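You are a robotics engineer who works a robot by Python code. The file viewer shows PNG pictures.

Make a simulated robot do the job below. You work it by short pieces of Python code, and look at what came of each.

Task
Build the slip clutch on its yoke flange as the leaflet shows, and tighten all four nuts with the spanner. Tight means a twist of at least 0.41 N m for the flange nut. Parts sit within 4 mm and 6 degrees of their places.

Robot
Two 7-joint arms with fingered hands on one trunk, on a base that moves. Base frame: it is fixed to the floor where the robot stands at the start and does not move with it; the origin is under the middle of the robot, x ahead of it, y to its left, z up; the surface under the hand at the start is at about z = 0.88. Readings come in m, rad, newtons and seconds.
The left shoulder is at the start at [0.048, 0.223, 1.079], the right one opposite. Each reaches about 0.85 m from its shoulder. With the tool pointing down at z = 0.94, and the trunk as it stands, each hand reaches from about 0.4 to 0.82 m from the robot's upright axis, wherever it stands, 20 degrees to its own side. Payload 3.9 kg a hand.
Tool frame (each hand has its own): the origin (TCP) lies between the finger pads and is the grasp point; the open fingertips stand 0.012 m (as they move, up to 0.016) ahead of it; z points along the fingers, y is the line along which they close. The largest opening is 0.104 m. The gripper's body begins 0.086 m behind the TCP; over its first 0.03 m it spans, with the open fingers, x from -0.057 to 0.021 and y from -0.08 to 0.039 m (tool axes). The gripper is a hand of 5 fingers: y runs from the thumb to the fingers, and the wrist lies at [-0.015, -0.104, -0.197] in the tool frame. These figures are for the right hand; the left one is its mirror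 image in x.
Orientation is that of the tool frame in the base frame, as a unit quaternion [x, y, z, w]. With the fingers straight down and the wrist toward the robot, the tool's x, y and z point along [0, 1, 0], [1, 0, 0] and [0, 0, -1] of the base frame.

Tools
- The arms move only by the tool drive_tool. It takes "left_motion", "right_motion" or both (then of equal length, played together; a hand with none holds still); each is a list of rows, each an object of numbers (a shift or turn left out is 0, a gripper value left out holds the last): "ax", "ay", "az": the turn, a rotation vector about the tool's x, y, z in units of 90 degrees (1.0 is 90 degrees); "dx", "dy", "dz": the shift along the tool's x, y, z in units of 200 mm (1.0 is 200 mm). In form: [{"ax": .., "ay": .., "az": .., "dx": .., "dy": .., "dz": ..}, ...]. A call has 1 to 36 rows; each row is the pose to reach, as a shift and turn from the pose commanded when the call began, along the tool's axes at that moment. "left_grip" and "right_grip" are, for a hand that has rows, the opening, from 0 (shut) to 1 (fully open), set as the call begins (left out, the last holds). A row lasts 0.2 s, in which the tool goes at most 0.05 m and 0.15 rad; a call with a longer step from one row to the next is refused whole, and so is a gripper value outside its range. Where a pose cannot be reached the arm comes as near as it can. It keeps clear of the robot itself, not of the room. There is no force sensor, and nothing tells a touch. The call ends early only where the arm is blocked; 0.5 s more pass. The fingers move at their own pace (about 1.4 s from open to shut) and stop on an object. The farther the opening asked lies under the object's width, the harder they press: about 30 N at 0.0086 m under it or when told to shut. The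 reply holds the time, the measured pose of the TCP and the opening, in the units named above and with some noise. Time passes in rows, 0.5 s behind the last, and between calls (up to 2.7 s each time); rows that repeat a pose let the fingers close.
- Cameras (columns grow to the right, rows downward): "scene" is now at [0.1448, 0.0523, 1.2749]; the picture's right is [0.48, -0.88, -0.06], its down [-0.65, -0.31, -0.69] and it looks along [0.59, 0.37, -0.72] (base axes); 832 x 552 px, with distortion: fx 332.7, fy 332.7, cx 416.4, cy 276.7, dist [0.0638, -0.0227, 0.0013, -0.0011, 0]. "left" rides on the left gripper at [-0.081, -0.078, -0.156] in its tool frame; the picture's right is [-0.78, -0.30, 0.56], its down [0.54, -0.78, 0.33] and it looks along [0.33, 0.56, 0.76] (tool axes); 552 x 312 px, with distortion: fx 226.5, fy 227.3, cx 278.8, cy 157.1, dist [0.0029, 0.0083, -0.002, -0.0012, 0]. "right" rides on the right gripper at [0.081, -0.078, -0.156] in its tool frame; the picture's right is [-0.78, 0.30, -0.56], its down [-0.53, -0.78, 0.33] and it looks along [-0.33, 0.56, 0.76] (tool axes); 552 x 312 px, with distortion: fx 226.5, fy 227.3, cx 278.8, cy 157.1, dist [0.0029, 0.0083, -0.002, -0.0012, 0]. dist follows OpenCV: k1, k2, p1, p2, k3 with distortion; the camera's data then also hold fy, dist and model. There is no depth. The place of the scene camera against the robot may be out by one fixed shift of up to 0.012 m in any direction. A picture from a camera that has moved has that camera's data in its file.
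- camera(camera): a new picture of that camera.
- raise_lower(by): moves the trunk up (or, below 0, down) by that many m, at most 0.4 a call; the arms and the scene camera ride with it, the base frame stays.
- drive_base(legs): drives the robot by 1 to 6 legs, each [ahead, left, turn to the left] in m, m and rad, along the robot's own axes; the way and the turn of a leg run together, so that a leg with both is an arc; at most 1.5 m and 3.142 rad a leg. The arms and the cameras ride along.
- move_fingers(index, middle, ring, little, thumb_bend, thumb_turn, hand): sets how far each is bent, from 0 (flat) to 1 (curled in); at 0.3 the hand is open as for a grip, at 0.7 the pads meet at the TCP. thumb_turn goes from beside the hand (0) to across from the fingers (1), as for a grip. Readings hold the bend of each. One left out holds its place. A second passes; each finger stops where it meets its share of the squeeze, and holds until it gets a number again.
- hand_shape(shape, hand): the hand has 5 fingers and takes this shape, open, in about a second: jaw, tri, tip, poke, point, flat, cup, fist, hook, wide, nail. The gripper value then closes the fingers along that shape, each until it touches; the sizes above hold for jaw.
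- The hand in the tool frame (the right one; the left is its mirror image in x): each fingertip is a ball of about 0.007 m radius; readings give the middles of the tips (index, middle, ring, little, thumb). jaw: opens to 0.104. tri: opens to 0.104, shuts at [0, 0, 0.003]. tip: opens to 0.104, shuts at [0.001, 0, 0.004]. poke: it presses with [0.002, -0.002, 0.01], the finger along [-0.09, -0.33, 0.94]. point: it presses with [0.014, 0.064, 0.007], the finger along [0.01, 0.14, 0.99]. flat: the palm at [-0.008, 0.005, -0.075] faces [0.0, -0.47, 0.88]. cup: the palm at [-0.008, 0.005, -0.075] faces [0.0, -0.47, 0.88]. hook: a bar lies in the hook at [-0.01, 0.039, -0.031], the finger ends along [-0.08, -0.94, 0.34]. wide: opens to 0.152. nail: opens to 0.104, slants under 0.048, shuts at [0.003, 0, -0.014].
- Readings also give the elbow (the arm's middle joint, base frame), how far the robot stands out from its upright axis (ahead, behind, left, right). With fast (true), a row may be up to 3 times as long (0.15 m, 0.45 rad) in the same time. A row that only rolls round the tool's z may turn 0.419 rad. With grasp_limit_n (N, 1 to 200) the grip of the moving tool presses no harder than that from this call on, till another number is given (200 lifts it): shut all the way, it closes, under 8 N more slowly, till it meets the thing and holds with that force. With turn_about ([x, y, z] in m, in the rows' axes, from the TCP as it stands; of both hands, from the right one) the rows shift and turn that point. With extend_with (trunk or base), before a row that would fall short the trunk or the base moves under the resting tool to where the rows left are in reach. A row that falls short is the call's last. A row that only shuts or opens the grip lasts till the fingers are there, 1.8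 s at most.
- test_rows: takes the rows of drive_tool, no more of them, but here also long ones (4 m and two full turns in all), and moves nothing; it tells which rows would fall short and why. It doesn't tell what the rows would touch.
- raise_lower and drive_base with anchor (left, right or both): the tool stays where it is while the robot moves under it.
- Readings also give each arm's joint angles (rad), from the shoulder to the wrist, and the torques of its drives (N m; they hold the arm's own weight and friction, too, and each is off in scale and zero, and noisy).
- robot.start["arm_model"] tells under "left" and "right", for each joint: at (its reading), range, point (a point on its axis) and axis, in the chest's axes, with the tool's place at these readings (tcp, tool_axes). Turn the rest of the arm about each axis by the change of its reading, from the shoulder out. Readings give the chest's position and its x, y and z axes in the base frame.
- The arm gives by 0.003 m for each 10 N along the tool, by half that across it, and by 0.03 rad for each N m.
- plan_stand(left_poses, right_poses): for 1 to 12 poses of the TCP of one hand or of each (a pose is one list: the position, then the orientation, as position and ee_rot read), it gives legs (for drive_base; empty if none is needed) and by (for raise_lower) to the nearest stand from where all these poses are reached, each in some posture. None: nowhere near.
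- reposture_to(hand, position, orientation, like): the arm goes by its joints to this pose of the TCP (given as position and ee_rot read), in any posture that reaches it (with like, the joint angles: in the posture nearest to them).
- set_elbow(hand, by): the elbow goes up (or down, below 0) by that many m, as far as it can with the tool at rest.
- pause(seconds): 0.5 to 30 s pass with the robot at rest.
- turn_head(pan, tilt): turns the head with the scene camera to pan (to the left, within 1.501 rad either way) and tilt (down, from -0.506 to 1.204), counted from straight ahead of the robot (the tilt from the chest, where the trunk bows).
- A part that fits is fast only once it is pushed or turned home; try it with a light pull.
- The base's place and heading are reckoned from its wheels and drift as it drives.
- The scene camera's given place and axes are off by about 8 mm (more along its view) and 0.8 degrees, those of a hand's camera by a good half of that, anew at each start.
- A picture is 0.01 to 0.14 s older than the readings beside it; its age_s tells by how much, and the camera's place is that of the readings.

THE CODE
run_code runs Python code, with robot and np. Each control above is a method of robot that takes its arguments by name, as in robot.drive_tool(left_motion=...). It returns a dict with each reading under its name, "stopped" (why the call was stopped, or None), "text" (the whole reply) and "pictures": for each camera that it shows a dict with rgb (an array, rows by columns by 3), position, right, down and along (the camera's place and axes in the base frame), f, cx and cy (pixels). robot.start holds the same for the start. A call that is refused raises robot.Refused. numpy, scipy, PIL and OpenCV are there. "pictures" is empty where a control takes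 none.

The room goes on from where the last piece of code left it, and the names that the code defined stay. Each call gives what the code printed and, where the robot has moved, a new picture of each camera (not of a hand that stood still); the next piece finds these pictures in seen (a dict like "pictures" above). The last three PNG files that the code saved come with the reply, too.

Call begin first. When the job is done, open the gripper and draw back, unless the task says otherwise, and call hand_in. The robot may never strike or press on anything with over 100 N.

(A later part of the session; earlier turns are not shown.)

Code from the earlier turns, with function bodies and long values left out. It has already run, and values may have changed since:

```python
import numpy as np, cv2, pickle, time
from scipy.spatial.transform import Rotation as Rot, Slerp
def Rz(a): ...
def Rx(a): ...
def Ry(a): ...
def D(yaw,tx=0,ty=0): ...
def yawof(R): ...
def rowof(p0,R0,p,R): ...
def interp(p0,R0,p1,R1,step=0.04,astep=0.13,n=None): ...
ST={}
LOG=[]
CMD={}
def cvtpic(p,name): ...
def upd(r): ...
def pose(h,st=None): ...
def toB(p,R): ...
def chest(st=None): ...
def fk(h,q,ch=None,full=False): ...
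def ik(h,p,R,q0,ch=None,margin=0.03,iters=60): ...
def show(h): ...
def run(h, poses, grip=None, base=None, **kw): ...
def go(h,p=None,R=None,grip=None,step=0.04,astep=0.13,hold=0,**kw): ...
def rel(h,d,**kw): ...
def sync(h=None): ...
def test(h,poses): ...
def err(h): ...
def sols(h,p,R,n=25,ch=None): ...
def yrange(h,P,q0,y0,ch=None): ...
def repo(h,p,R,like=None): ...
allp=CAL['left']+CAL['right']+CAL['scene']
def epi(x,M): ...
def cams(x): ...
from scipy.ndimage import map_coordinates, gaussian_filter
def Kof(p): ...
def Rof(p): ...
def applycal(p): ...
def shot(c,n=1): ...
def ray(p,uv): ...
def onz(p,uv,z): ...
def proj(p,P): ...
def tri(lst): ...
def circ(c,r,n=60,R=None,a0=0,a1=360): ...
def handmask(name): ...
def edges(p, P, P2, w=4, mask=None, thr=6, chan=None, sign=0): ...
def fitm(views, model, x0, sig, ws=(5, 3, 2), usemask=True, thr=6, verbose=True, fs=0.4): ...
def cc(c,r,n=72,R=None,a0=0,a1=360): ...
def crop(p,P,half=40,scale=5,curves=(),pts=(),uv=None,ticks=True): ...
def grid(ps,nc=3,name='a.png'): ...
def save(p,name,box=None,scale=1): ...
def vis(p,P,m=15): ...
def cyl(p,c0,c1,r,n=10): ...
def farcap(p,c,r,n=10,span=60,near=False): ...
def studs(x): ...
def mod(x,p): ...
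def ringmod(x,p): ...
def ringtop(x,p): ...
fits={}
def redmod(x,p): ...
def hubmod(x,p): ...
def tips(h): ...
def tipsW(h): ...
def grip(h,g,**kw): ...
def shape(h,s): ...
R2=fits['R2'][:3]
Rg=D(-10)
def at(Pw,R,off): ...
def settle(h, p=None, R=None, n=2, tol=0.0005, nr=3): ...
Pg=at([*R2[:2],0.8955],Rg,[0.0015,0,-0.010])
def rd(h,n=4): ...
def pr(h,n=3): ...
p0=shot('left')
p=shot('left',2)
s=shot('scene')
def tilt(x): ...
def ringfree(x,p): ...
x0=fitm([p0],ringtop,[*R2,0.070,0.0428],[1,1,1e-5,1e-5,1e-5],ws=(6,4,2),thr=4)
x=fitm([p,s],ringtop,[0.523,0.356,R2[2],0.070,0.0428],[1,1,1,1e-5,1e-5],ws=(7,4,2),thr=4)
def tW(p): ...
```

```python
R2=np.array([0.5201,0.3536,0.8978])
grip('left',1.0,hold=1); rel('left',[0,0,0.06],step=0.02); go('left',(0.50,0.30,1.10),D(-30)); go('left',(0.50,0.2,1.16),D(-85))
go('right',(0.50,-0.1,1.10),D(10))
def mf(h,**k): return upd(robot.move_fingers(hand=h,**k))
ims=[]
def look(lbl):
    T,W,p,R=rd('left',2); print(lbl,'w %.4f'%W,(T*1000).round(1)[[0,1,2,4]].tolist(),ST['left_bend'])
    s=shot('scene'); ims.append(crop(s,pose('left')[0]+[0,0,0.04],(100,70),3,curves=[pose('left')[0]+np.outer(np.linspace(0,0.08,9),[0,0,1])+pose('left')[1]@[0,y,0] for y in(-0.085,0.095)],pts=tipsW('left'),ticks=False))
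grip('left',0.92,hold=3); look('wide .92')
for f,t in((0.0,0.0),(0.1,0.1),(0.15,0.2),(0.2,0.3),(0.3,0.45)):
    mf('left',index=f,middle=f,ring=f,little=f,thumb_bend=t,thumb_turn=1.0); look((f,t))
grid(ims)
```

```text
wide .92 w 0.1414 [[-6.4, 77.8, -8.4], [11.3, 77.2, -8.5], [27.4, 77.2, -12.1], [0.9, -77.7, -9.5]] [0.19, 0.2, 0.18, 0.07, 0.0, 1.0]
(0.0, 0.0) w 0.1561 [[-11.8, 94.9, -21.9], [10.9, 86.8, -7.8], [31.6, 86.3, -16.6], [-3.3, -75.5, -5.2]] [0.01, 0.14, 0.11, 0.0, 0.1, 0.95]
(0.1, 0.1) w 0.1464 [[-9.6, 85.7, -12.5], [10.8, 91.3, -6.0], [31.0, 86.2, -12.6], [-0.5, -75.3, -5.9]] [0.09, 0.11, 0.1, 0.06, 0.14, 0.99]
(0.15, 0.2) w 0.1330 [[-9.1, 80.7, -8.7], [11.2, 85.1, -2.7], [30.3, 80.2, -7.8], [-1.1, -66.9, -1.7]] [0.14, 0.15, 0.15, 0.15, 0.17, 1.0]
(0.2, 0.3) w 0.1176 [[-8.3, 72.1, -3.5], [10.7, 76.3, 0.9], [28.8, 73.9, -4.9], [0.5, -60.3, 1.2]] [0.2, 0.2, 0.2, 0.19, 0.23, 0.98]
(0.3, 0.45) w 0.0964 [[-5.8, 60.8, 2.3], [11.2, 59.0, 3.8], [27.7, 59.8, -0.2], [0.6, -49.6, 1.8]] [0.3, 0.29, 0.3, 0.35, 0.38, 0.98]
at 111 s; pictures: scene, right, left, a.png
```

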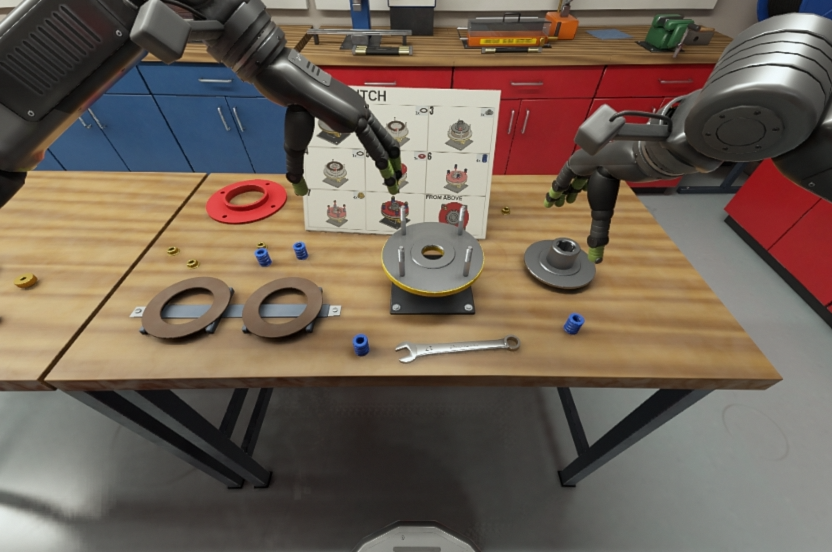

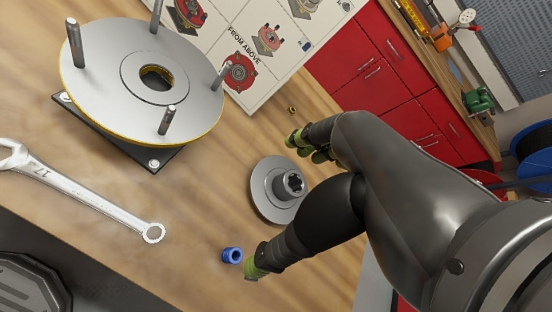

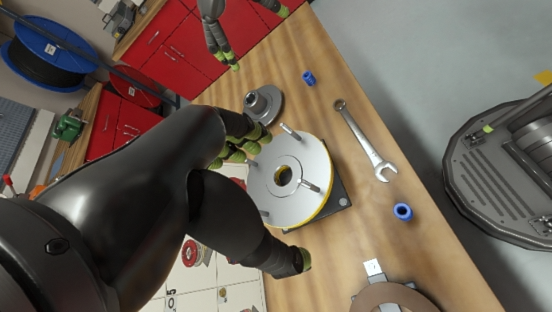

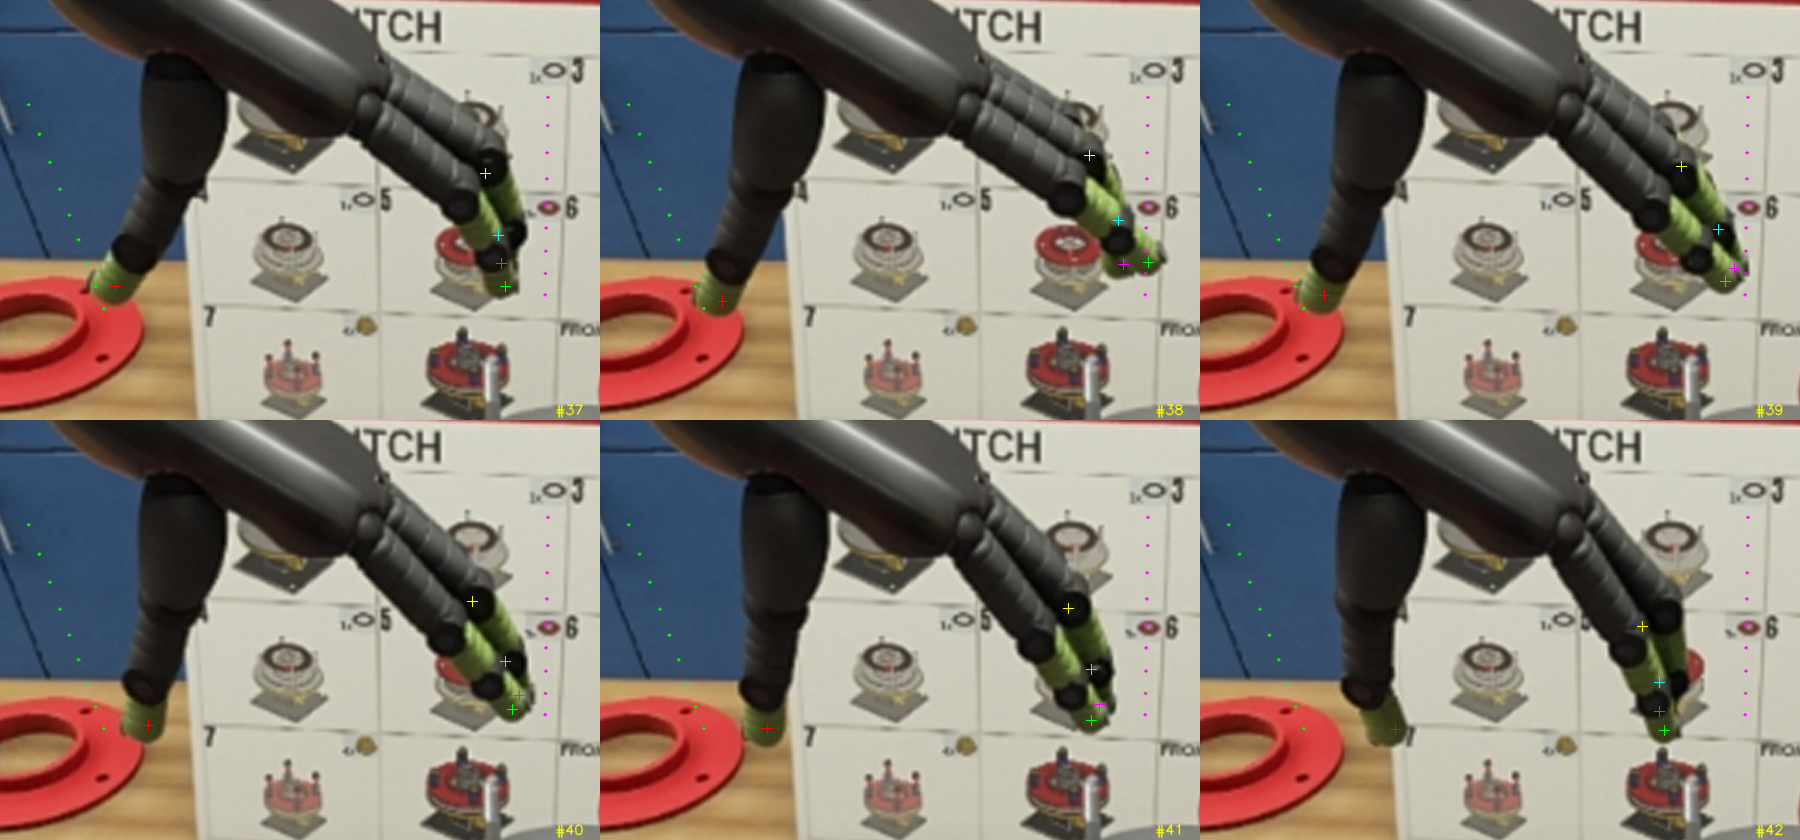

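```python
shape('left','tri'); grip('left',0.45,grasp_limit_n=15)
go('right',(0.50,-0.16,1.12),D(10))
go('left',(0.47,0.33,1.08),D(-20))
Rg=D(-5)
Pg=at([*R2[:2],0.8950],Rg,[0,0.0564,0.003])
go('left',Pg+[0,0,0.03],Rg); settle('left'); pr('left')
go('left',CMD['left'][0]-[0,0,0.03],step=0.008); settle('left',Pg,Rg); pr('left')
pa=shot('left')
grip('left',0.0,grasp_limit_n=15,hold=3); pr('left')
p0=shot('left')
rel('left',[0,0,0.02],step=0.005); pr('left')
p=shot('left',2); s=shot('scene')
x=fitm([p,s],ringfree,[*(R2+[0,0,0.02]),0,0],[1]*5,ws=(6,4,2),thr=4)
grid([crop(p0,R2,(140,110),2,[circ(R2,.07)],tW(p0)),crop(p,x[:3],(140,110),2,[c[0] for c in ringfree(x,p)],tipsW('left')),crop(s,x[:3],(70,55),4,[c[0] for c in ringfree(x,p)],tipsW('left'))])
```

```text
left p [0.464  0.3571 0.9292] yaw -5.0 z [-0.0022 -0.0039] w 0.0464 tips [[-8.6, 30.0, 3.7], [9.2, 29.5, 4.3], [24.5, -7.0, -54.9], [0.5, -31.1, 2.5]] err [-1.3  1.1  0.3]
left p [0.4642 0.3578 0.8981] yaw -5.0 z [-0.0016 -0.0083] w 0.0464 tips [[-8.6, 30.0, 3.7], [9.2, 29.5, 4.3], [24.5, -7.0, -54.9], [0.5, -31.1, 2.5]] err [-0.4 -0.1  0.4]
left p [0.4644 0.3579 0.8981] yaw -5.0 z [-0.0022 -0.0039] w 0.0120 tips [[-8.2, 9.0, 2.4], [9.2, 9.3, 2.1], [24.6, -5.6, -64.2], [-1.0, -6.0, -0.4]] err [-0.2 -0.   0.4]
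left p [0.4656 0.3593 0.9175] yaw -5.0 z [-0.0022 -0.0039] w 0.0053 tips [[-8.1, 6.0, 2.5], [9.6, 3.0, 2.5], [26.4, -3.7, -66.1], [-1.3, -2.5, -0.1]] err [ 1.   1.4 -0.2]
fit [ 0.5144  0.3507  0.9222 -0.0398  0.0555] n 131 med 0.70 in 0.50
at 127 s; pictures: scene, right, left, a.png
```

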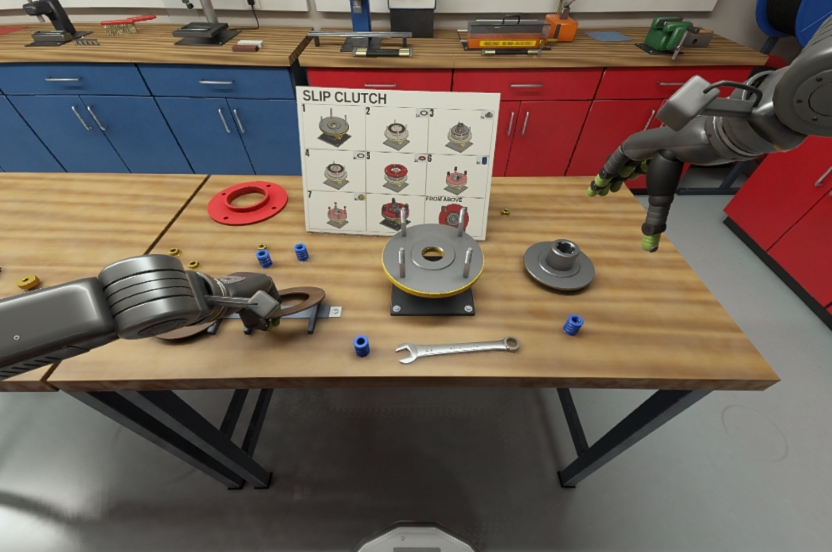

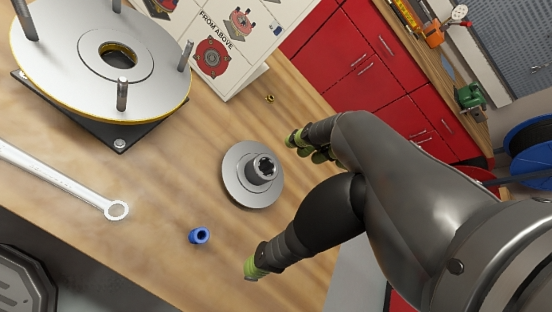

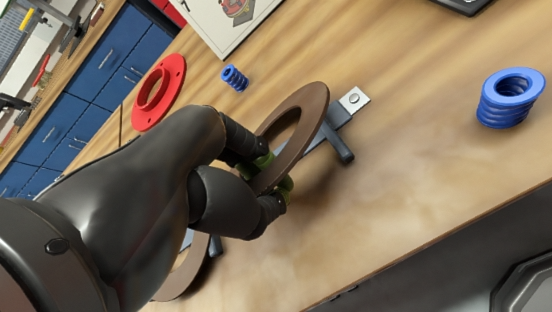

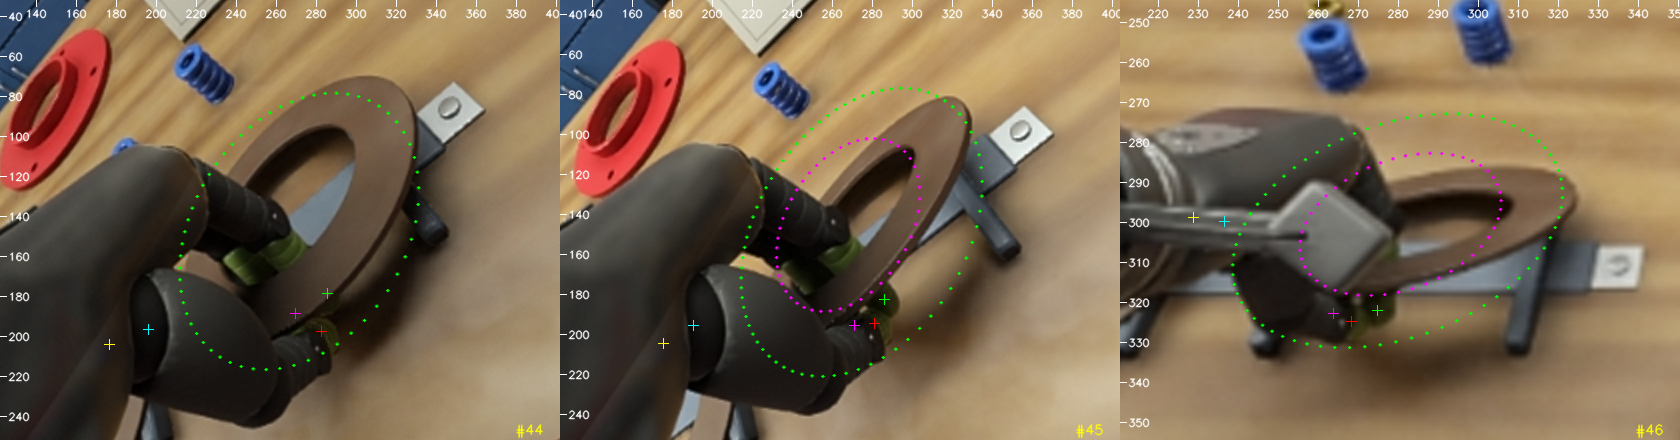

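```python
def ringfit(views,c,rx=0,ry=0,ws=(8,6,4,2),sig=[1]*5):
    return fitm(views,ringfree,[*c,rx,ry],sig,ws=ws,thr=4)
rel('left',[0,0,-0.02],step=0.005)
ims=[]
for g in(0.12,0.2,0.26,0.32,0.42):
    grip('left',g,hold=2); pr('left',1); p=shot('left'); ims.append(crop(p,None,(75,75),2.4,uv=(275,160),pts=tipsW('left')))
s=shot('scene')
x=ringfit([p,s],R2)
grid(ims,5)
grid([crop(p,x[:3],(140,110),2,[c[0] for c in ringfree(x,p)],tipsW('left')),crop(s,x[:3],(70,55),4,[c[0] for c in ringfree(x,p)],tipsW('left'))],2,'b.png')
```

```text
left p [0.4644 0.3577 0.8985] yaw -4.8 z [-0.0022 -0.0039] w 0.0099 tips [[-9.8, 9.2, 3.5], [10.5, 7.6, 1.3], [26.4, -3.7, -66.1], [-1.2, -6.6, 1.3]] err [-0.2 -0.3  0.8]
left p [0.4643 0.3577 0.8985] yaw -4.8 z [-0.0022 -0.0039] w 0.0200 tips [[-8.9, 18.1, 3.8], [8.3, 17.9, 4.3], [24.9, -6.6, -56.7], [0.0, -17.2, 3.2]] err [-0.3 -0.2  0.8]
left p [0.4643 0.3577 0.8985] yaw -4.8 z [-0.0022 -0.0039] w 0.0275 tips [[-8.6, 20.5, 3.8], [7.6, 20.7, 3.4], [24.9, -6.6, -56.7], [0.4, -22.1, 2.5]] err [-0.3 -0.2  0.8]
left p [0.4643 0.3577 0.8987] yaw -4.8 z [-0.0022 -0.0039] w 0.0331 tips [[-8.9, 23.9, 4.4], [7.6, 23.5, 3.4], [24.9, -6.6, -56.7], [-0.1, -25.0, 3.1]] err [-0.3 -0.2  1. ]
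left p [0.4643 0.3577 0.8986] yaw -4.8 z [-0.0022 -0.0039] w 0.0419 tips [[-7.9, 28.9, 4.5], [7.8, 29.1, 3.5], [24.9, -6.6, -56.7], [1.0, -29.5, 3.1]] err [-0.3 -0.2  0.9]
fit [ 0.5209  0.3488  0.8964 -0.0145 -0.009 ] n 168 med 0.26 in 0.87
at 135 s; pictures: scene, left, a.png, b.png
```

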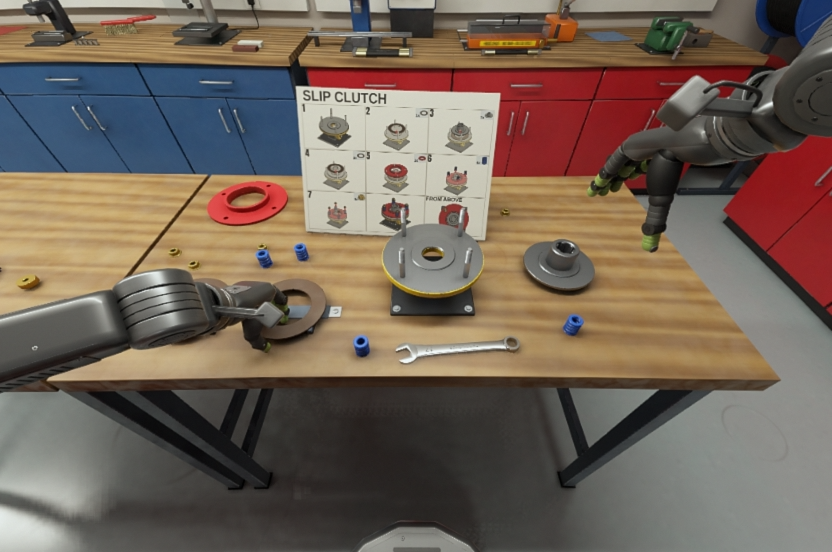

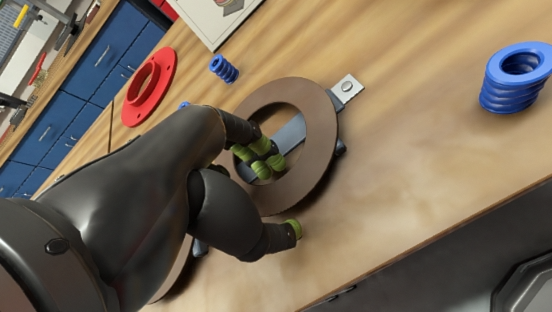

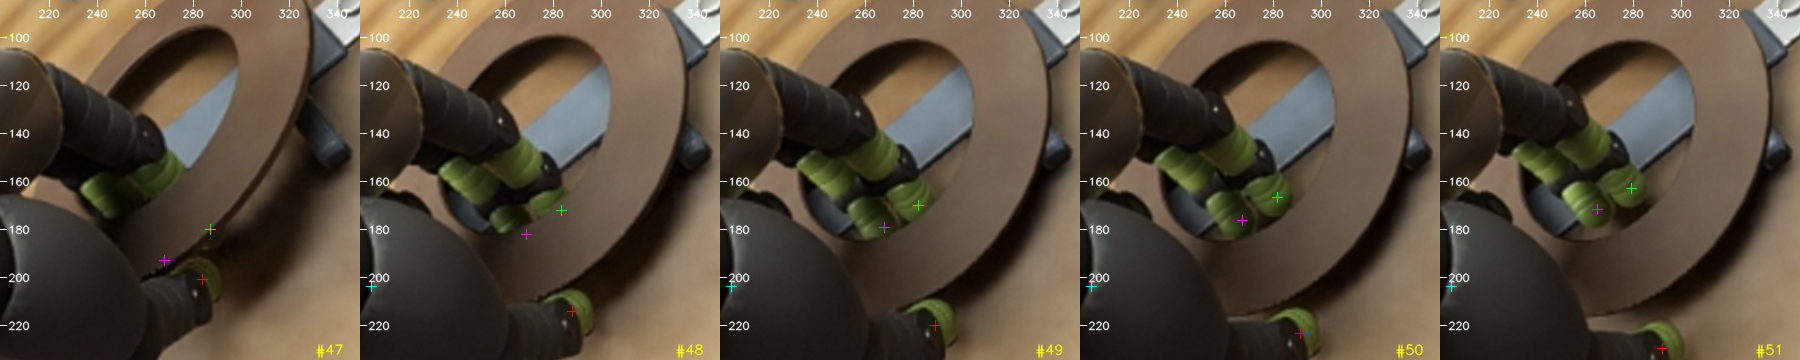

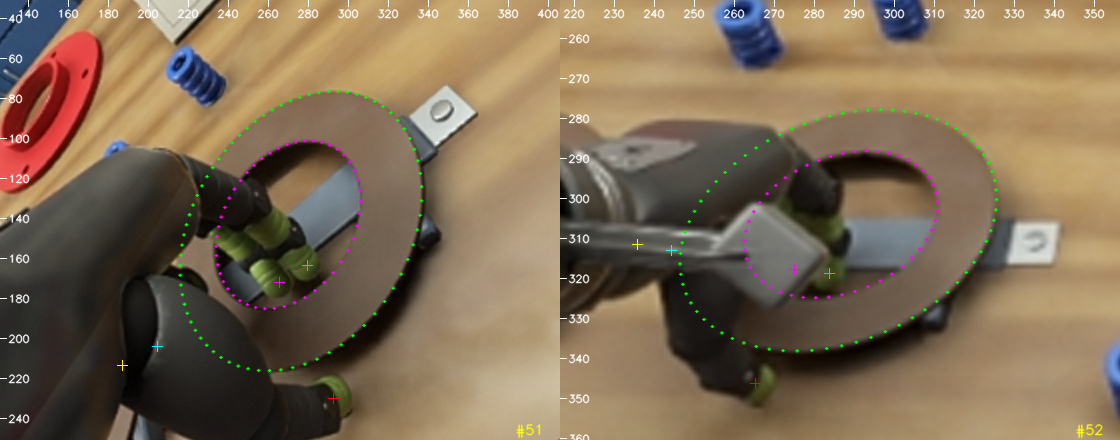

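```python
R2=np.array([0.5209,0.3488,0.8975])
Pg=at([*R2[:2],0.8967],Rg,[0,0.0564,0.003])
go('left',CMD['left'][0]+Pg-pose('left')[0]); settle('left',Pg,Rg); pr('left')
ims=[]
for g in(0.29,0.25,0.215):
    grip('left',g,hold=2); pr('left',1); p=shot('left'); ims.append(crop(p,None,(75,75),2.4,uv=(275,150),pts=tipsW('left')))
for dz in(0.005,0.015):
    rel('left',[0,0,dz],step=0.004); pr('left',1); p=shot('left'); ims.append(crop(p,None,(75,75),2.4,uv=(275,150),pts=tipsW('left')))
s=shot('scene')
x=ringfit([p,s],R2+[0,0,0.02])
grid(ims,5)
grid([crop(p,x[:3],(140,110),2,[c[0] for c in ringfree(x,p)],tipsW('left')),crop(s,x[:3],(70,55),4,[c[0] for c in ringfree(x,p)],tipsW('left'))],2,'b.png')
```

```text
left p [0.4651 0.354  0.8999] yaw -5.4 z [-0.0027 -0.0067] w 0.0419 tips [[-7.9, 28.9, 4.5], [7.8, 29.1, 3.5], [24.9, -6.6, -56.7], [1.0, -29.5, 3.1]] err [-0.8  1.  -1.1]
left p [0.4652 0.3537 0.9001] yaw -5.4 z [-0.0027 -0.0067] w 0.0300 tips [[-9.2, 22.1, 4.9], [7.7, 22.1, 3.8], [25.6, -7.1, -55.7], [-0.2, -23.4, 2.4]] err [-0.7  0.6 -0.9]
left p [0.4652 0.3538 0.8999] yaw -5.4 z [-0.0027 -0.0067] w 0.0271 tips [[-9.1, 19.5, 3.6], [8.6, 20.1, 4.0], [25.0, -5.8, -64.5], [-0.4, -19.8, 3.1]] err [-0.6  0.7 -1.1]
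left p [0.4657 0.353  0.9006] yaw -5.4 z [-0.0027 -0.0067] w 0.0239 tips [[-8.6, 18.5, 3.6], [9.2, 19.7, 4.5], [25.0, -3.6, -64.4], [-0.4, -19.2, 3.3]] err [-0.1 -0.  -0.4]
left p [0.4655 0.3542 0.906 ] yaw -5.4 z [-0.0027 -0.0067] w 0.0238 tips [[-8.6, 18.5, 3.6], [8.7, 18.8, 4.3], [25.0, -3.6, -64.4], [-0.4, -19.2, 3.3]] err [-0.4  1.2  0. ]
left p [0.466  0.3528 0.9202] yaw -5.4 z [-0.0027 -0.0067] w 0.0212 tips [[-9.2, 17.7, 4.7], [9.5, 17.9, 4.3], [24.8, -7.5, -55.2], [-0.4, -19.2, 3.3]] err [ 0.1 -0.2 -0.8]
fit [ 0.5255  0.35    0.8953 -0.0153 -0.0224] n 168 med 0.37 in 0.78
at 142 s; pictures: scene, left, a.png, b.png
```

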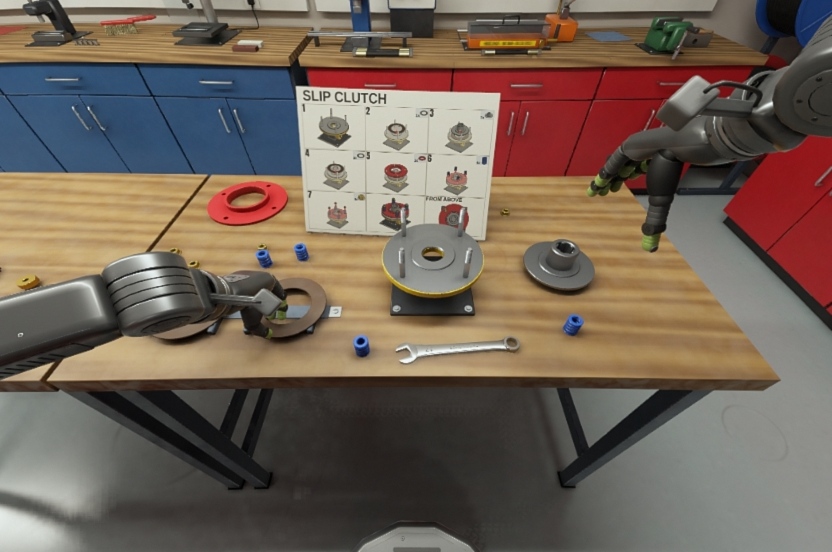

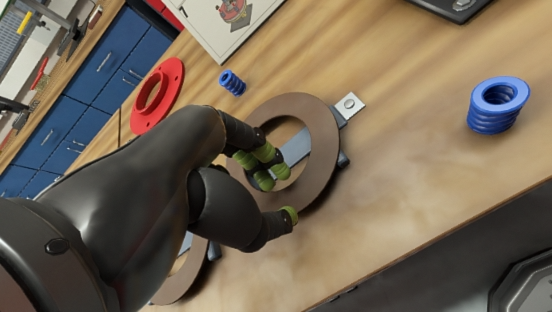

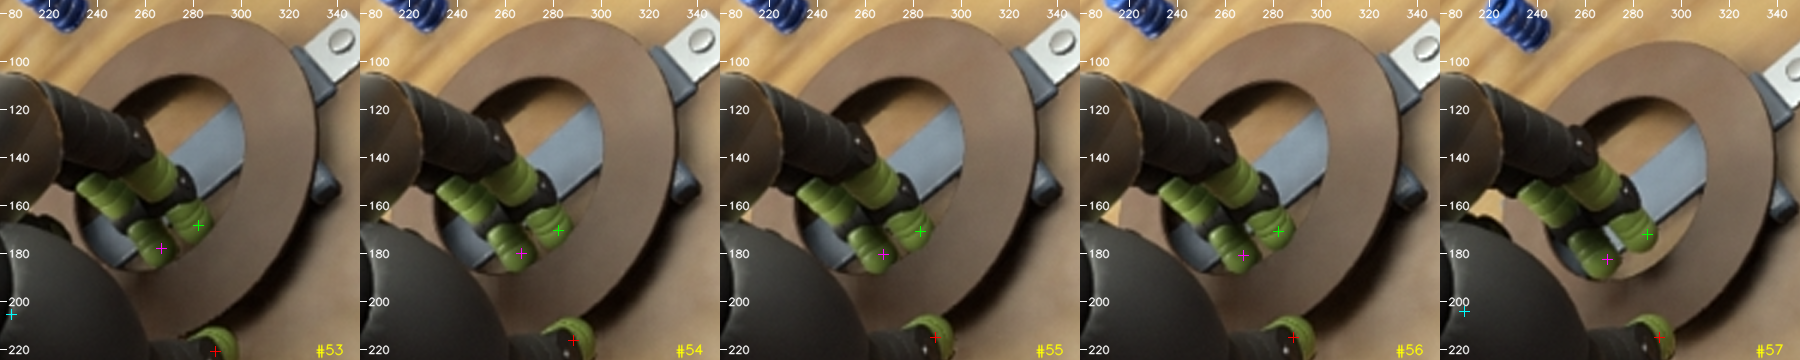

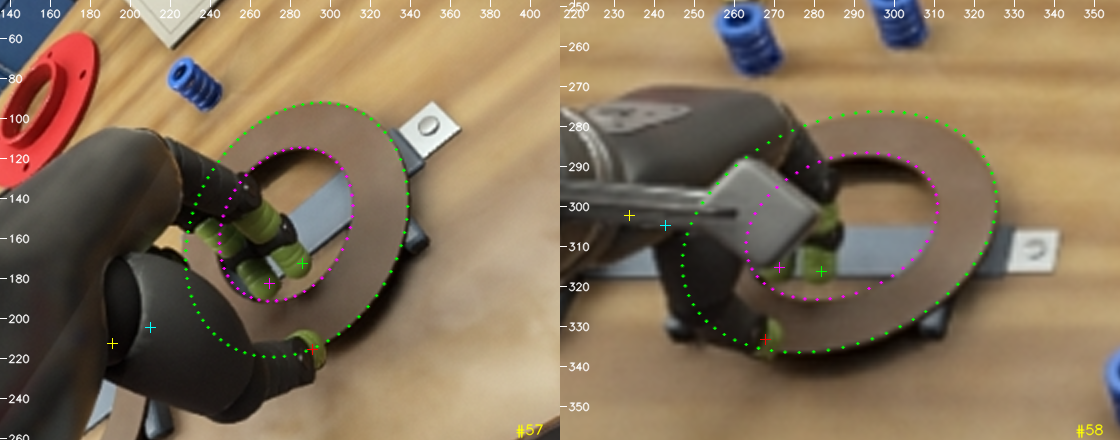

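```python
grip('left',0.4); rel('left',[0,0,0.08],step=0.03); go('left',(0.46,0.28,1.12),D(-40))
shape('left','nail'); grip('left',0.36,hold=2)
Rv=Ry(20)@D(-85)
print(test('left',[(np.array([0.42,0.13,1.27]),Rv)]))
go('left',(0.42,0.13,1.27),Rv); show('left')
upd(robot.turn_head(pan=0.1,tilt=0.4))
def toolgrid(h,p=None):
    P,R=pose(h,p['st'] if p else None)
    return [np.array([P+R@[0,y,z] for y in np.arange(-0.05,0.051,0.01) for z in(-0.03,-0.02,-0.01,0)])]
ims=[]
for g in(0.36,0.26,0.16,0.05):
    grip('left',g,hold=3); pr('left',1); s=shot('scene',3); ims.append(crop(s,pose('left')[0]+[0,0,0.02],(75,45),6,toolgrid('left'),pts=tipsW('left'),ticks=False))
grid(ims,2)
```

```text
every row is in reach
left fingertips at the last pose, as now bent (base frame): [[0.378, 0.22, 1.282], [0.387, 0.255, 1.31], [0.402, 0.264, 1.312], [0.415, 0.27, 1.315], [0.36, 0.268, 1.284]]
left p [0.4207 0.1297 1.2676] yaw -85.2 z [-0.3364  0.0021 -0.9417] w 0.0377 q [ 1.79  0.4  -1.06  1.36  2.17 -1.68 -0.14] elb [0.348 0.438 1.278]
left p [0.4193 0.1312 1.2667] yaw -85.0 z [-0.3361  0.0034] w 0.0377 tips [[-2.1, 25.8, -13.3], [9.0, -4.8, -47.1], [25.7, -7.1, -55.0], [-0.9, -25.9, -15.0]] err [-0.7  1.2 -3.3]
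left p [0.4194 0.1314 1.2668] yaw -85.0 z [-0.3361  0.0034] w 0.0268 tips [[-2.2, 20.1, -14.1], [9.0, -4.8, -47.1], [24.5, -7.5, -56.0], [-2.0, -20.3, -14.5]] err [-0.6  1.4 -3.2]
left p [0.4195 0.1315 1.2667] yaw -85.0 z [-0.3361  0.0034] w 0.0166 tips [[-2.5, 14.9, -14.0], [9.2, -3.5, -47.3], [24.5, -7.5, -56.0], [-2.2, -15.4, -15.5]] err [-0.5  1.5 -3.3]
left p [0.4194 0.1314 1.2667] yaw -85.0 z [-0.3361  0.0034] w 0.0054 tips [[-3.6, 10.0, -14.4], [8.9, -4.1, -47.0], [24.9, -7.2, -55.5], [-2.6, -10.6, -14.9]] err [-0.6  1.4 -3.3]
at 159 s; pictures: scene, left, a.png
```

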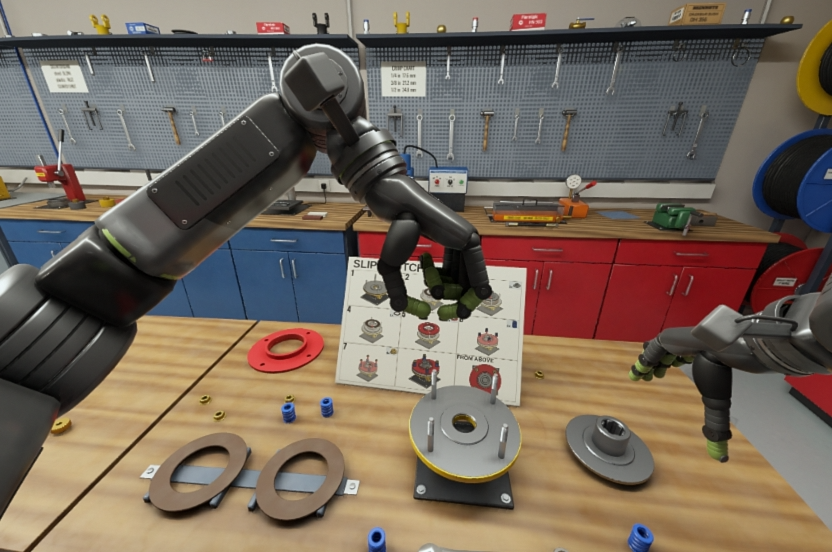

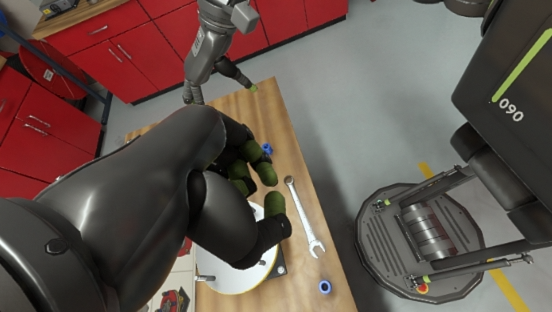

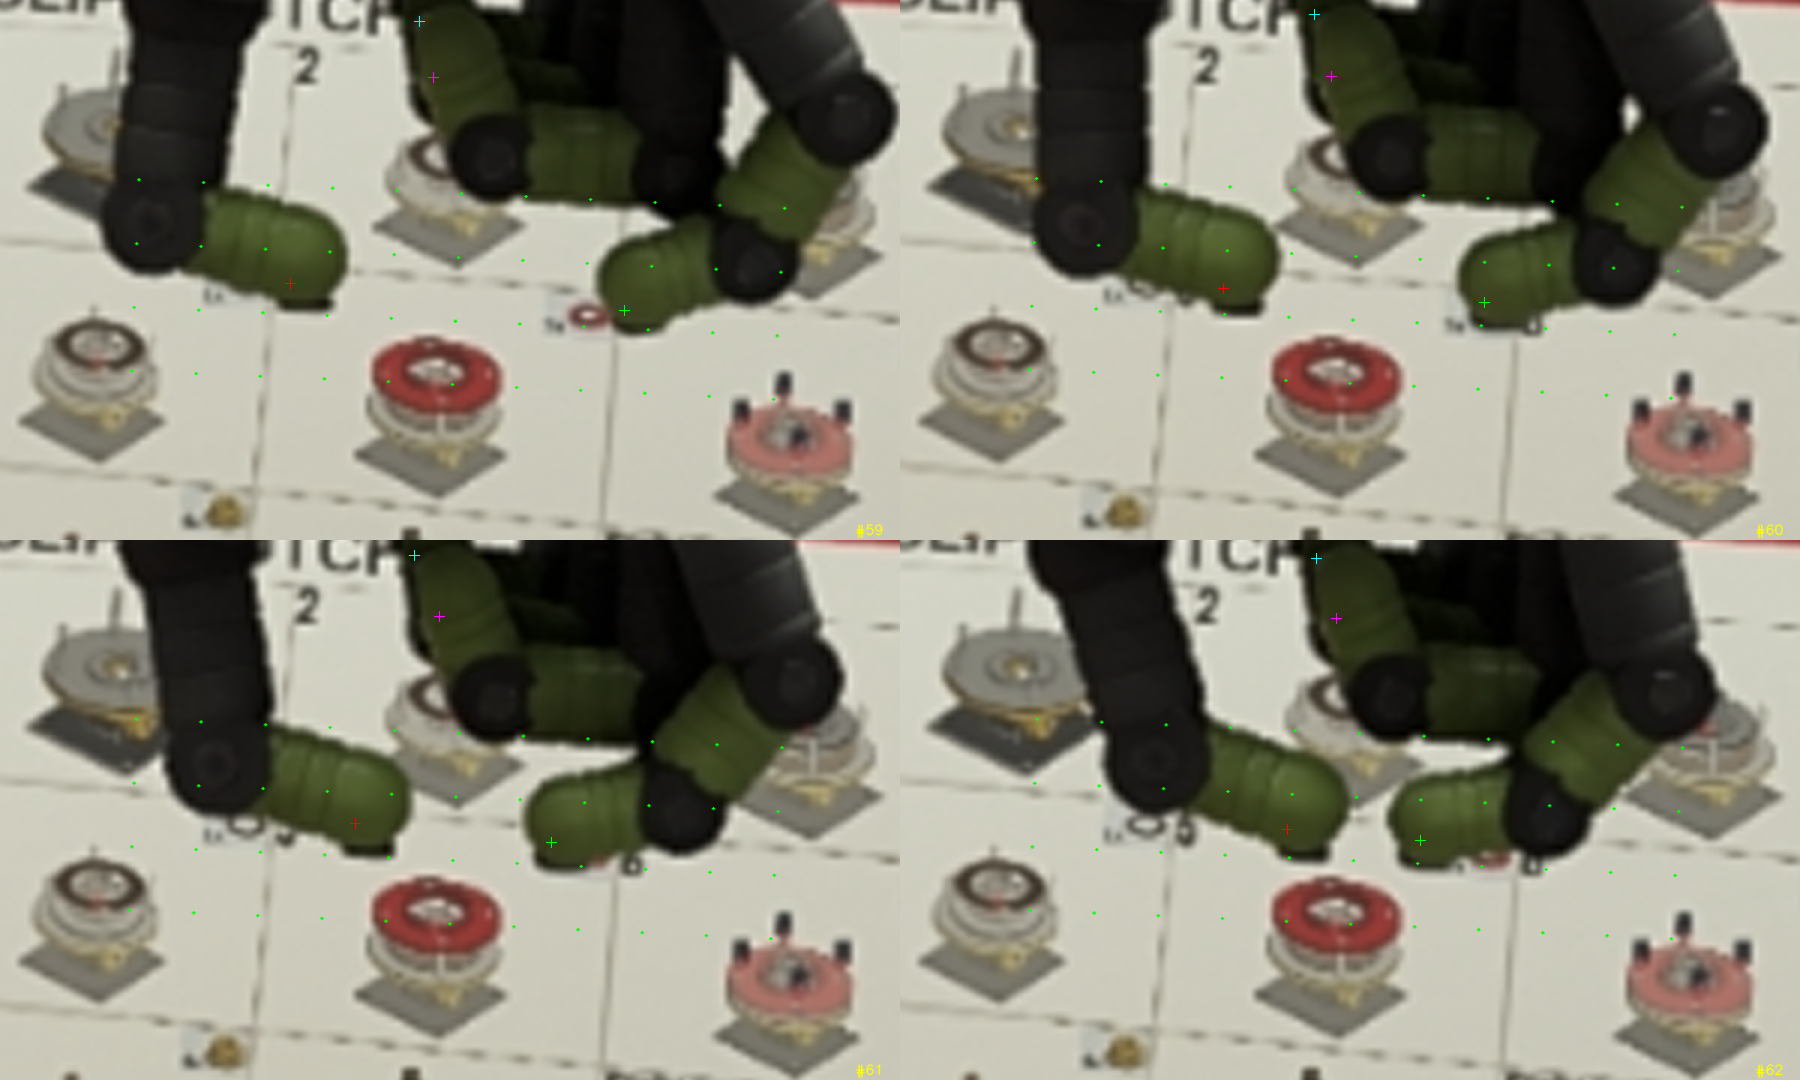

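```python
upd(robot.turn_head(pan=0.2,tilt=0.8))
grip('left',0.36)
go('left',(0.45,0.28,1.12),D(-40)); go('left',(0.42,0.30,0.92),D(-10))
go('left',(0.42,0.30,0.885),D(-10),step=0.01); settle('left'); pr('left')
for i in range(16):
    rel('left',[0,0,-0.001]); T,W,p,R=rd('left',3)
    print('%.4f %.4f'%(CMD['left'][0][2],p[2]),(T*1000).round(1)[[0,4]].tolist(),ST['left_joint torques'][:4])
    if i==0: T0=T
    if T[0,2]<T0[0,2]-0.002 and T[4,2]<T0[4,2]-0.001: break
p=shot('left',2); grid([crop(p,None,(60,60),6,uv=(265,190),pts=tipsW('left'))])
rel('left',[0,0,0.03],step=0.01)
```

```text
left p [0.4185 0.3016 0.8835] yaw -9.9 z [-0.0028  0.0006] w 0.0372 tips [[-0.7, 25.9, -13.6], [8.9, -4.1, -47.0], [24.9, -7.2, -55.5], [-1.5, -27.2, -14.9]] err [ 1.5  1.7 -1.2]
0.8837 0.8846 [[-0.7, 25.9, -13.6], [-1.5, -27.2, -14.9]] [9.61, 2.78, 5.18, 1.7]
0.8827 0.8826 [[-0.7, 25.9, -13.6], [-1.5, -27.2, -14.9]] [9.75, 3.72, 5.3, 2.02]
0.8817 0.8810 [[-0.7, 25.9, -13.6], [-1.5, -27.2, -14.9]] [9.9, 3.01, 5.46, 2.28]
0.8807 0.8809 [[-0.7, 25.9, -13.6], [-1.5, -27.2, -14.9]] [9.97, 3.11, 5.29, 2.14]
0.8797 0.8797 [[-0.7, 25.9, -13.6], [-1.5, -27.2, -14.9]] [9.87, 3.98, 5.13, 1.85]
0.8787 0.8770 [[-0.7, 25.9, -13.6], [-1.5, -27.2, -14.9]] [9.91, 3.05, 5.08, 1.85]
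0.8777 0.8769 [[-0.7, 25.9, -13.6], [-1.5, -27.2, -14.9]] [10.24, 3.24, 5.52, 2.18]
0.8767 0.8770 [[-0.7, 25.9, -13.6], [-1.5, -27.2, -14.9]] [9.63, 3.19, 5.29, 2.03]
0.8757 0.8750 [[-0.7, 25.9, -13.6], [-1.5, -27.2, -14.9]] [9.83, 2.94, 5.35, 1.82]
0.8747 0.8741 [[-0.7, 25.9, -13.6], [-1.5, -27.2, -14.9]] [9.94, 3.22, 5.43, 1.84]
0.8737 0.8736 [[-0.7, 25.9, -13.6], [-1.5, -27.2, -14.9]] [9.37, 3.17, 5.23, 1.73]
0.8727 0.8736 [[-2.2, 25.7, -14.3], [-1.5, -27.2, -14.9]] [8.65, 3.33, 4.1, 2.53]
0.8717 0.8737 [[-2.2, 25.7, -14.3], [-1.5, -27.2, -14.9]] [7.85, 2.96, 4.19, 1.8]
0.8707 0.8736 [[-2.1, 24.2, -14.5], [-1.5, -27.2, -14.9]] [7.33, 2.86, 3.67, 1.45]
0.8697 0.8735 [[-2.1, 24.2, -14.5], [-1.5, -27.2, -14.9]] [7.09, 2.74, 3.21, 1.26]
0.8687 0.8735 [[-2.1, 24.2, -14.5], [-1.5, -27.2, -14.9]] [5.66, 3.11, 2.35, 1.81]
at 177 s; pictures: scene, left, a.png
```

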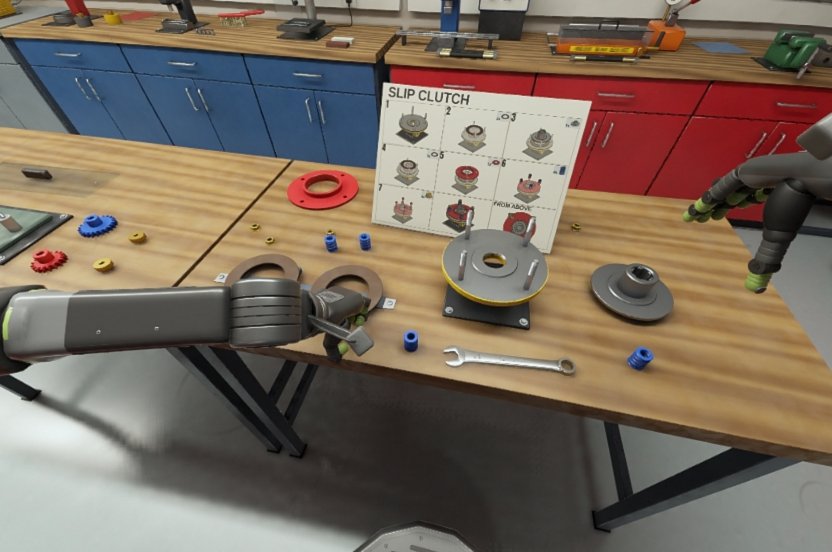

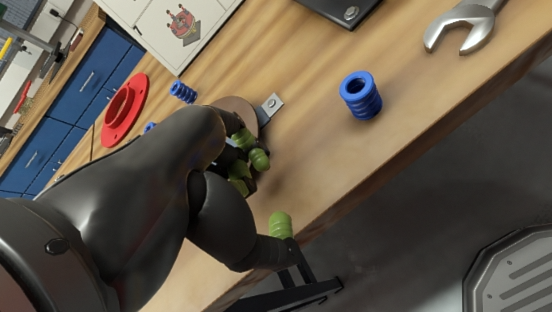

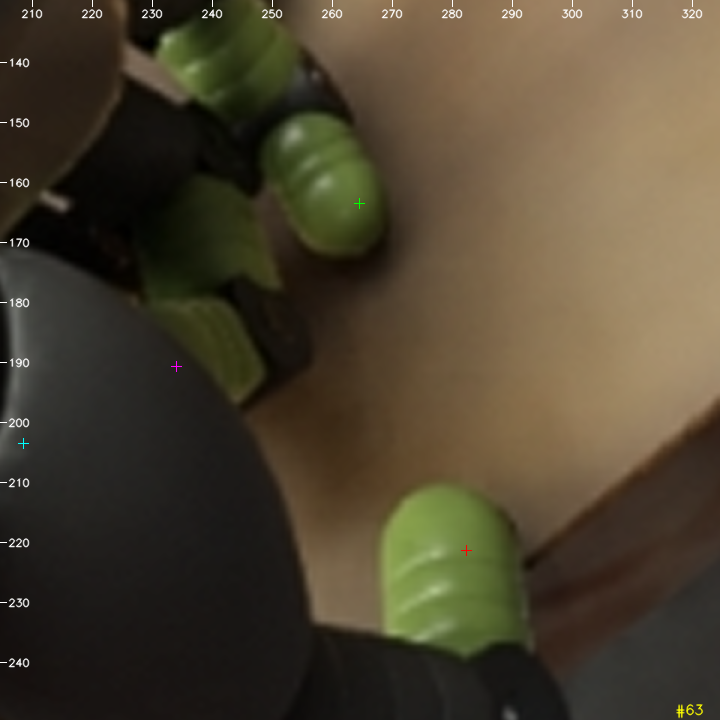

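```python
def planez(pa,pb,c,half=0.05,zs=np.arange(0.872,0.890,0.0005)):
    g=np.stack(np.meshgrid(np.linspace(-half,half,60),np.linspace(-half,half,60)),-1).reshape(-1,2)+c
    out=[]
    for z in zs:
        v=[]
        for p in(pa,pb):
            uv=proj(p,np.c_[g,np.full(len(g),z)]); im=map_coordinates(p['rgb'][...,1].astype(float),[uv[:,1],uv[:,0]],order=1).reshape(60,60)
            im=gaussian_filter(im,1)-gaussian_filter(im,5); v.append((im-im.mean())/im.std())
        out.append((v[0]*v[1]).mean())
    return zs[np.argmax(out)],max(out)
for c in [(0.43,0.30),(0.62,0.28),(0.53,-0.10),(0.55,-0.27),(0.75,0.52),(0.70,0.28),(0.43,0.45)]:
    Vv=[p for p in allp if p['name']!='scene' and all(vis(p,[c[0]+a,c[1]+b,0.88],5) for a in(-.03,.03) for b in(-.03,.03))]
    r_=[planez(Vv[i],Vv[j],np.array(c),0.03) for i in range(len(Vv)) for j in range(i)]
    r_=[a for a,b in r_ if b>0.8]; print(c,len(Vv),len(r_),np.percentile(r_,[25,50,75]) if r_ else None)
s=shot('scene'); p=shot('left',2)
grid([crop(LOG[45],None,(50,60),6,uv=(290,140)),crop(LOG[63],None,(70,60),6,uv=(270,110))])
```

```text
(0.43, 0.3) 3 3 [0.8792 0.8795 0.8795]
(0.62, 0.28) 11 40 [0.881 0.882 0.884]
(0.53, -0.1) 9 24 [0.881  0.8825 0.8845]
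(0.55, -0.27) 1 0 None
(0.75, 0.52) 3 3 [0.878  0.8785 0.8787]
(0.7, 0.28) 11 55 [0.8795 0.88   0.88  ]
(0.43, 0.45) 1 0 None
at 177 s; pictures: a.png
```

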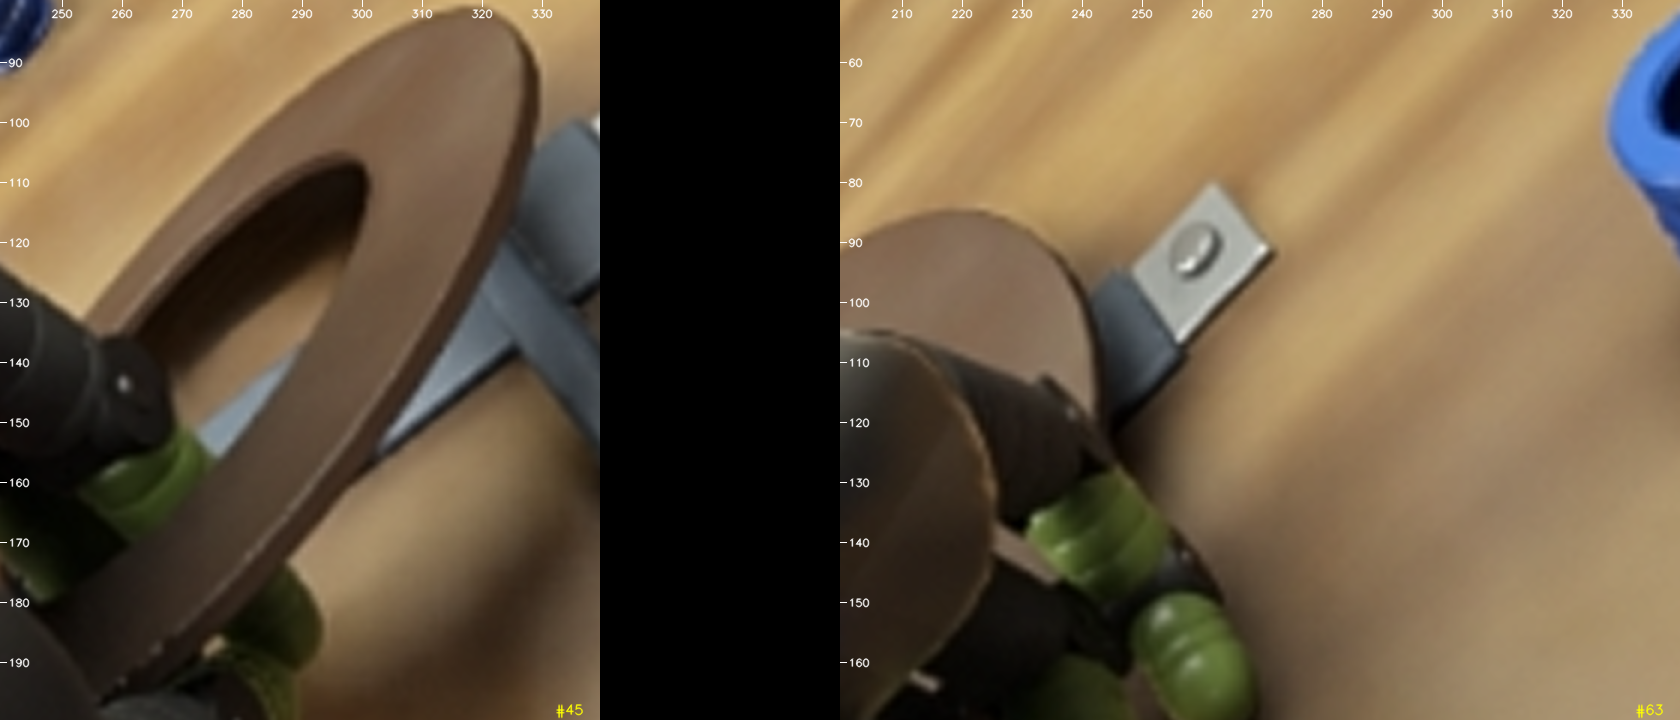

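```python
Rg=D(-5)
go('left',(0.44,0.33,0.95),Rg)
p=shot('left',2); s=shot('scene')
x=fitm([p,s],ringtop,[0.524,0.349,0.8975,0.070,0.0428],[1,1,1e-5,1e-5,1e-5],ws=(6,4,2),thr=4); R2=x[:3]
def nailpick(h,C,Rg,zb,F,ims,side=1):
    Pg=at([*C[:2],zb],Rg,[0.002*(-1 if h=='left' else 1),0.0564*side,-0.0145])
    go(h,Pg+[0,0,0.03],Rg); settle(h)
    go(h,CMD[h][0]-[0,0,0.03],step=0.008); settle(h,Pg,Rg); pr(h)
    def lk():
        pr(h,1); p=shot(h); ims.append(crop(p,None,(75,75),2.4,uv=(275,150),pts=tipsW(h))); return p
    lk(); grip(h,0.0,grasp_limit_n=F,hold=3); lk()
    for dz in(0.005,0.005,0.012):
        rel(h,[0,0,dz],step=0.003); p=lk()
    return p
ims=[]; p=nailpick('left',R2,Rg,0.8962,8,ims); s=shot('scene')
x=ringfit([p,s],R2+[0,0,0.015])
grid(ims,5)
grid([crop(p,x[:3],(140,110),2,[c[0] for c in ringfree(x,p)],tipsW('left')),crop(s,x[:3],(70,55),4,[c[0] for c in ringfree(x,p)],tipsW('left'))],2,'b.png')
```

```text
fit [0.5228 0.3499 0.8975 0.07   0.0428] n 158 med 0.27 in 0.86
left p [0.4669 0.3569 0.882 ] yaw -4.7 z [-0.0023  0.0033] w 0.0377 tips [[-2.0, 25.7, -13.6], [8.9, -4.1, -47.0], [24.9, -7.2, -55.5], [-1.5, -27.2, -14.9]] err [0.2 1.2 0. ]
left p [0.4669 0.3569 0.882 ] yaw -4.7 z [-0.0023  0.0033] w 0.0377 tips [[-2.0, 25.7, -13.6], [8.9, -4.1, -47.0], [24.9, -7.2, -55.5], [-1.5, -27.2, -14.9]] err [0.2 1.2 0. ]
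left p [0.4668 0.3569 0.882 ] yaw -4.7 z [0.0005 0.0028] w 0.0205 tips [[-2.3, 16.8, -12.7], [8.8, -3.2, -57.7], [24.8, -5.4, -63.1], [-1.9, -19.2, -14.8]] err [0.1 1.1 0. ]
left p [0.4669 0.3563 0.8857] yaw -4.7 z [-0.0023  0.0033] w 0.0204 tips [[-1.7, 16.8, -13.1], [9.4, -2.7, -59.0], [24.3, -5.4, -65.7], [-1.9, -19.2, -14.8]] err [ 0.3  0.6 -1.3]
left p [0.4666 0.3588 0.8911] yaw -4.7 z [-0.0023  0.0033] w 0.0203 tips [[-1.7, 16.8, -13.1], [9.4, -2.7, -59.0], [24.3, -5.4, -65.7], [-1.9, -19.2, -14.8]] err [-0.   3.1 -0.9]
left p [0.467  0.3571 0.9043] yaw -4.7 z [-0.0023  0.0033] w 0.0203 tips [[-2.9, 16.9, -13.4], [9.4, -2.7, -59.0], [24.3, -5.4, -65.7], [-1.9, -19.2, -14.8]] err [0.4 1.4 0.3]
fit [0.5208 0.3488 0.9169 0.0222 0.0827] n 169 med 0.30 in 0.75
at 188 s; pictures: scene, left, a.png, b.png
```

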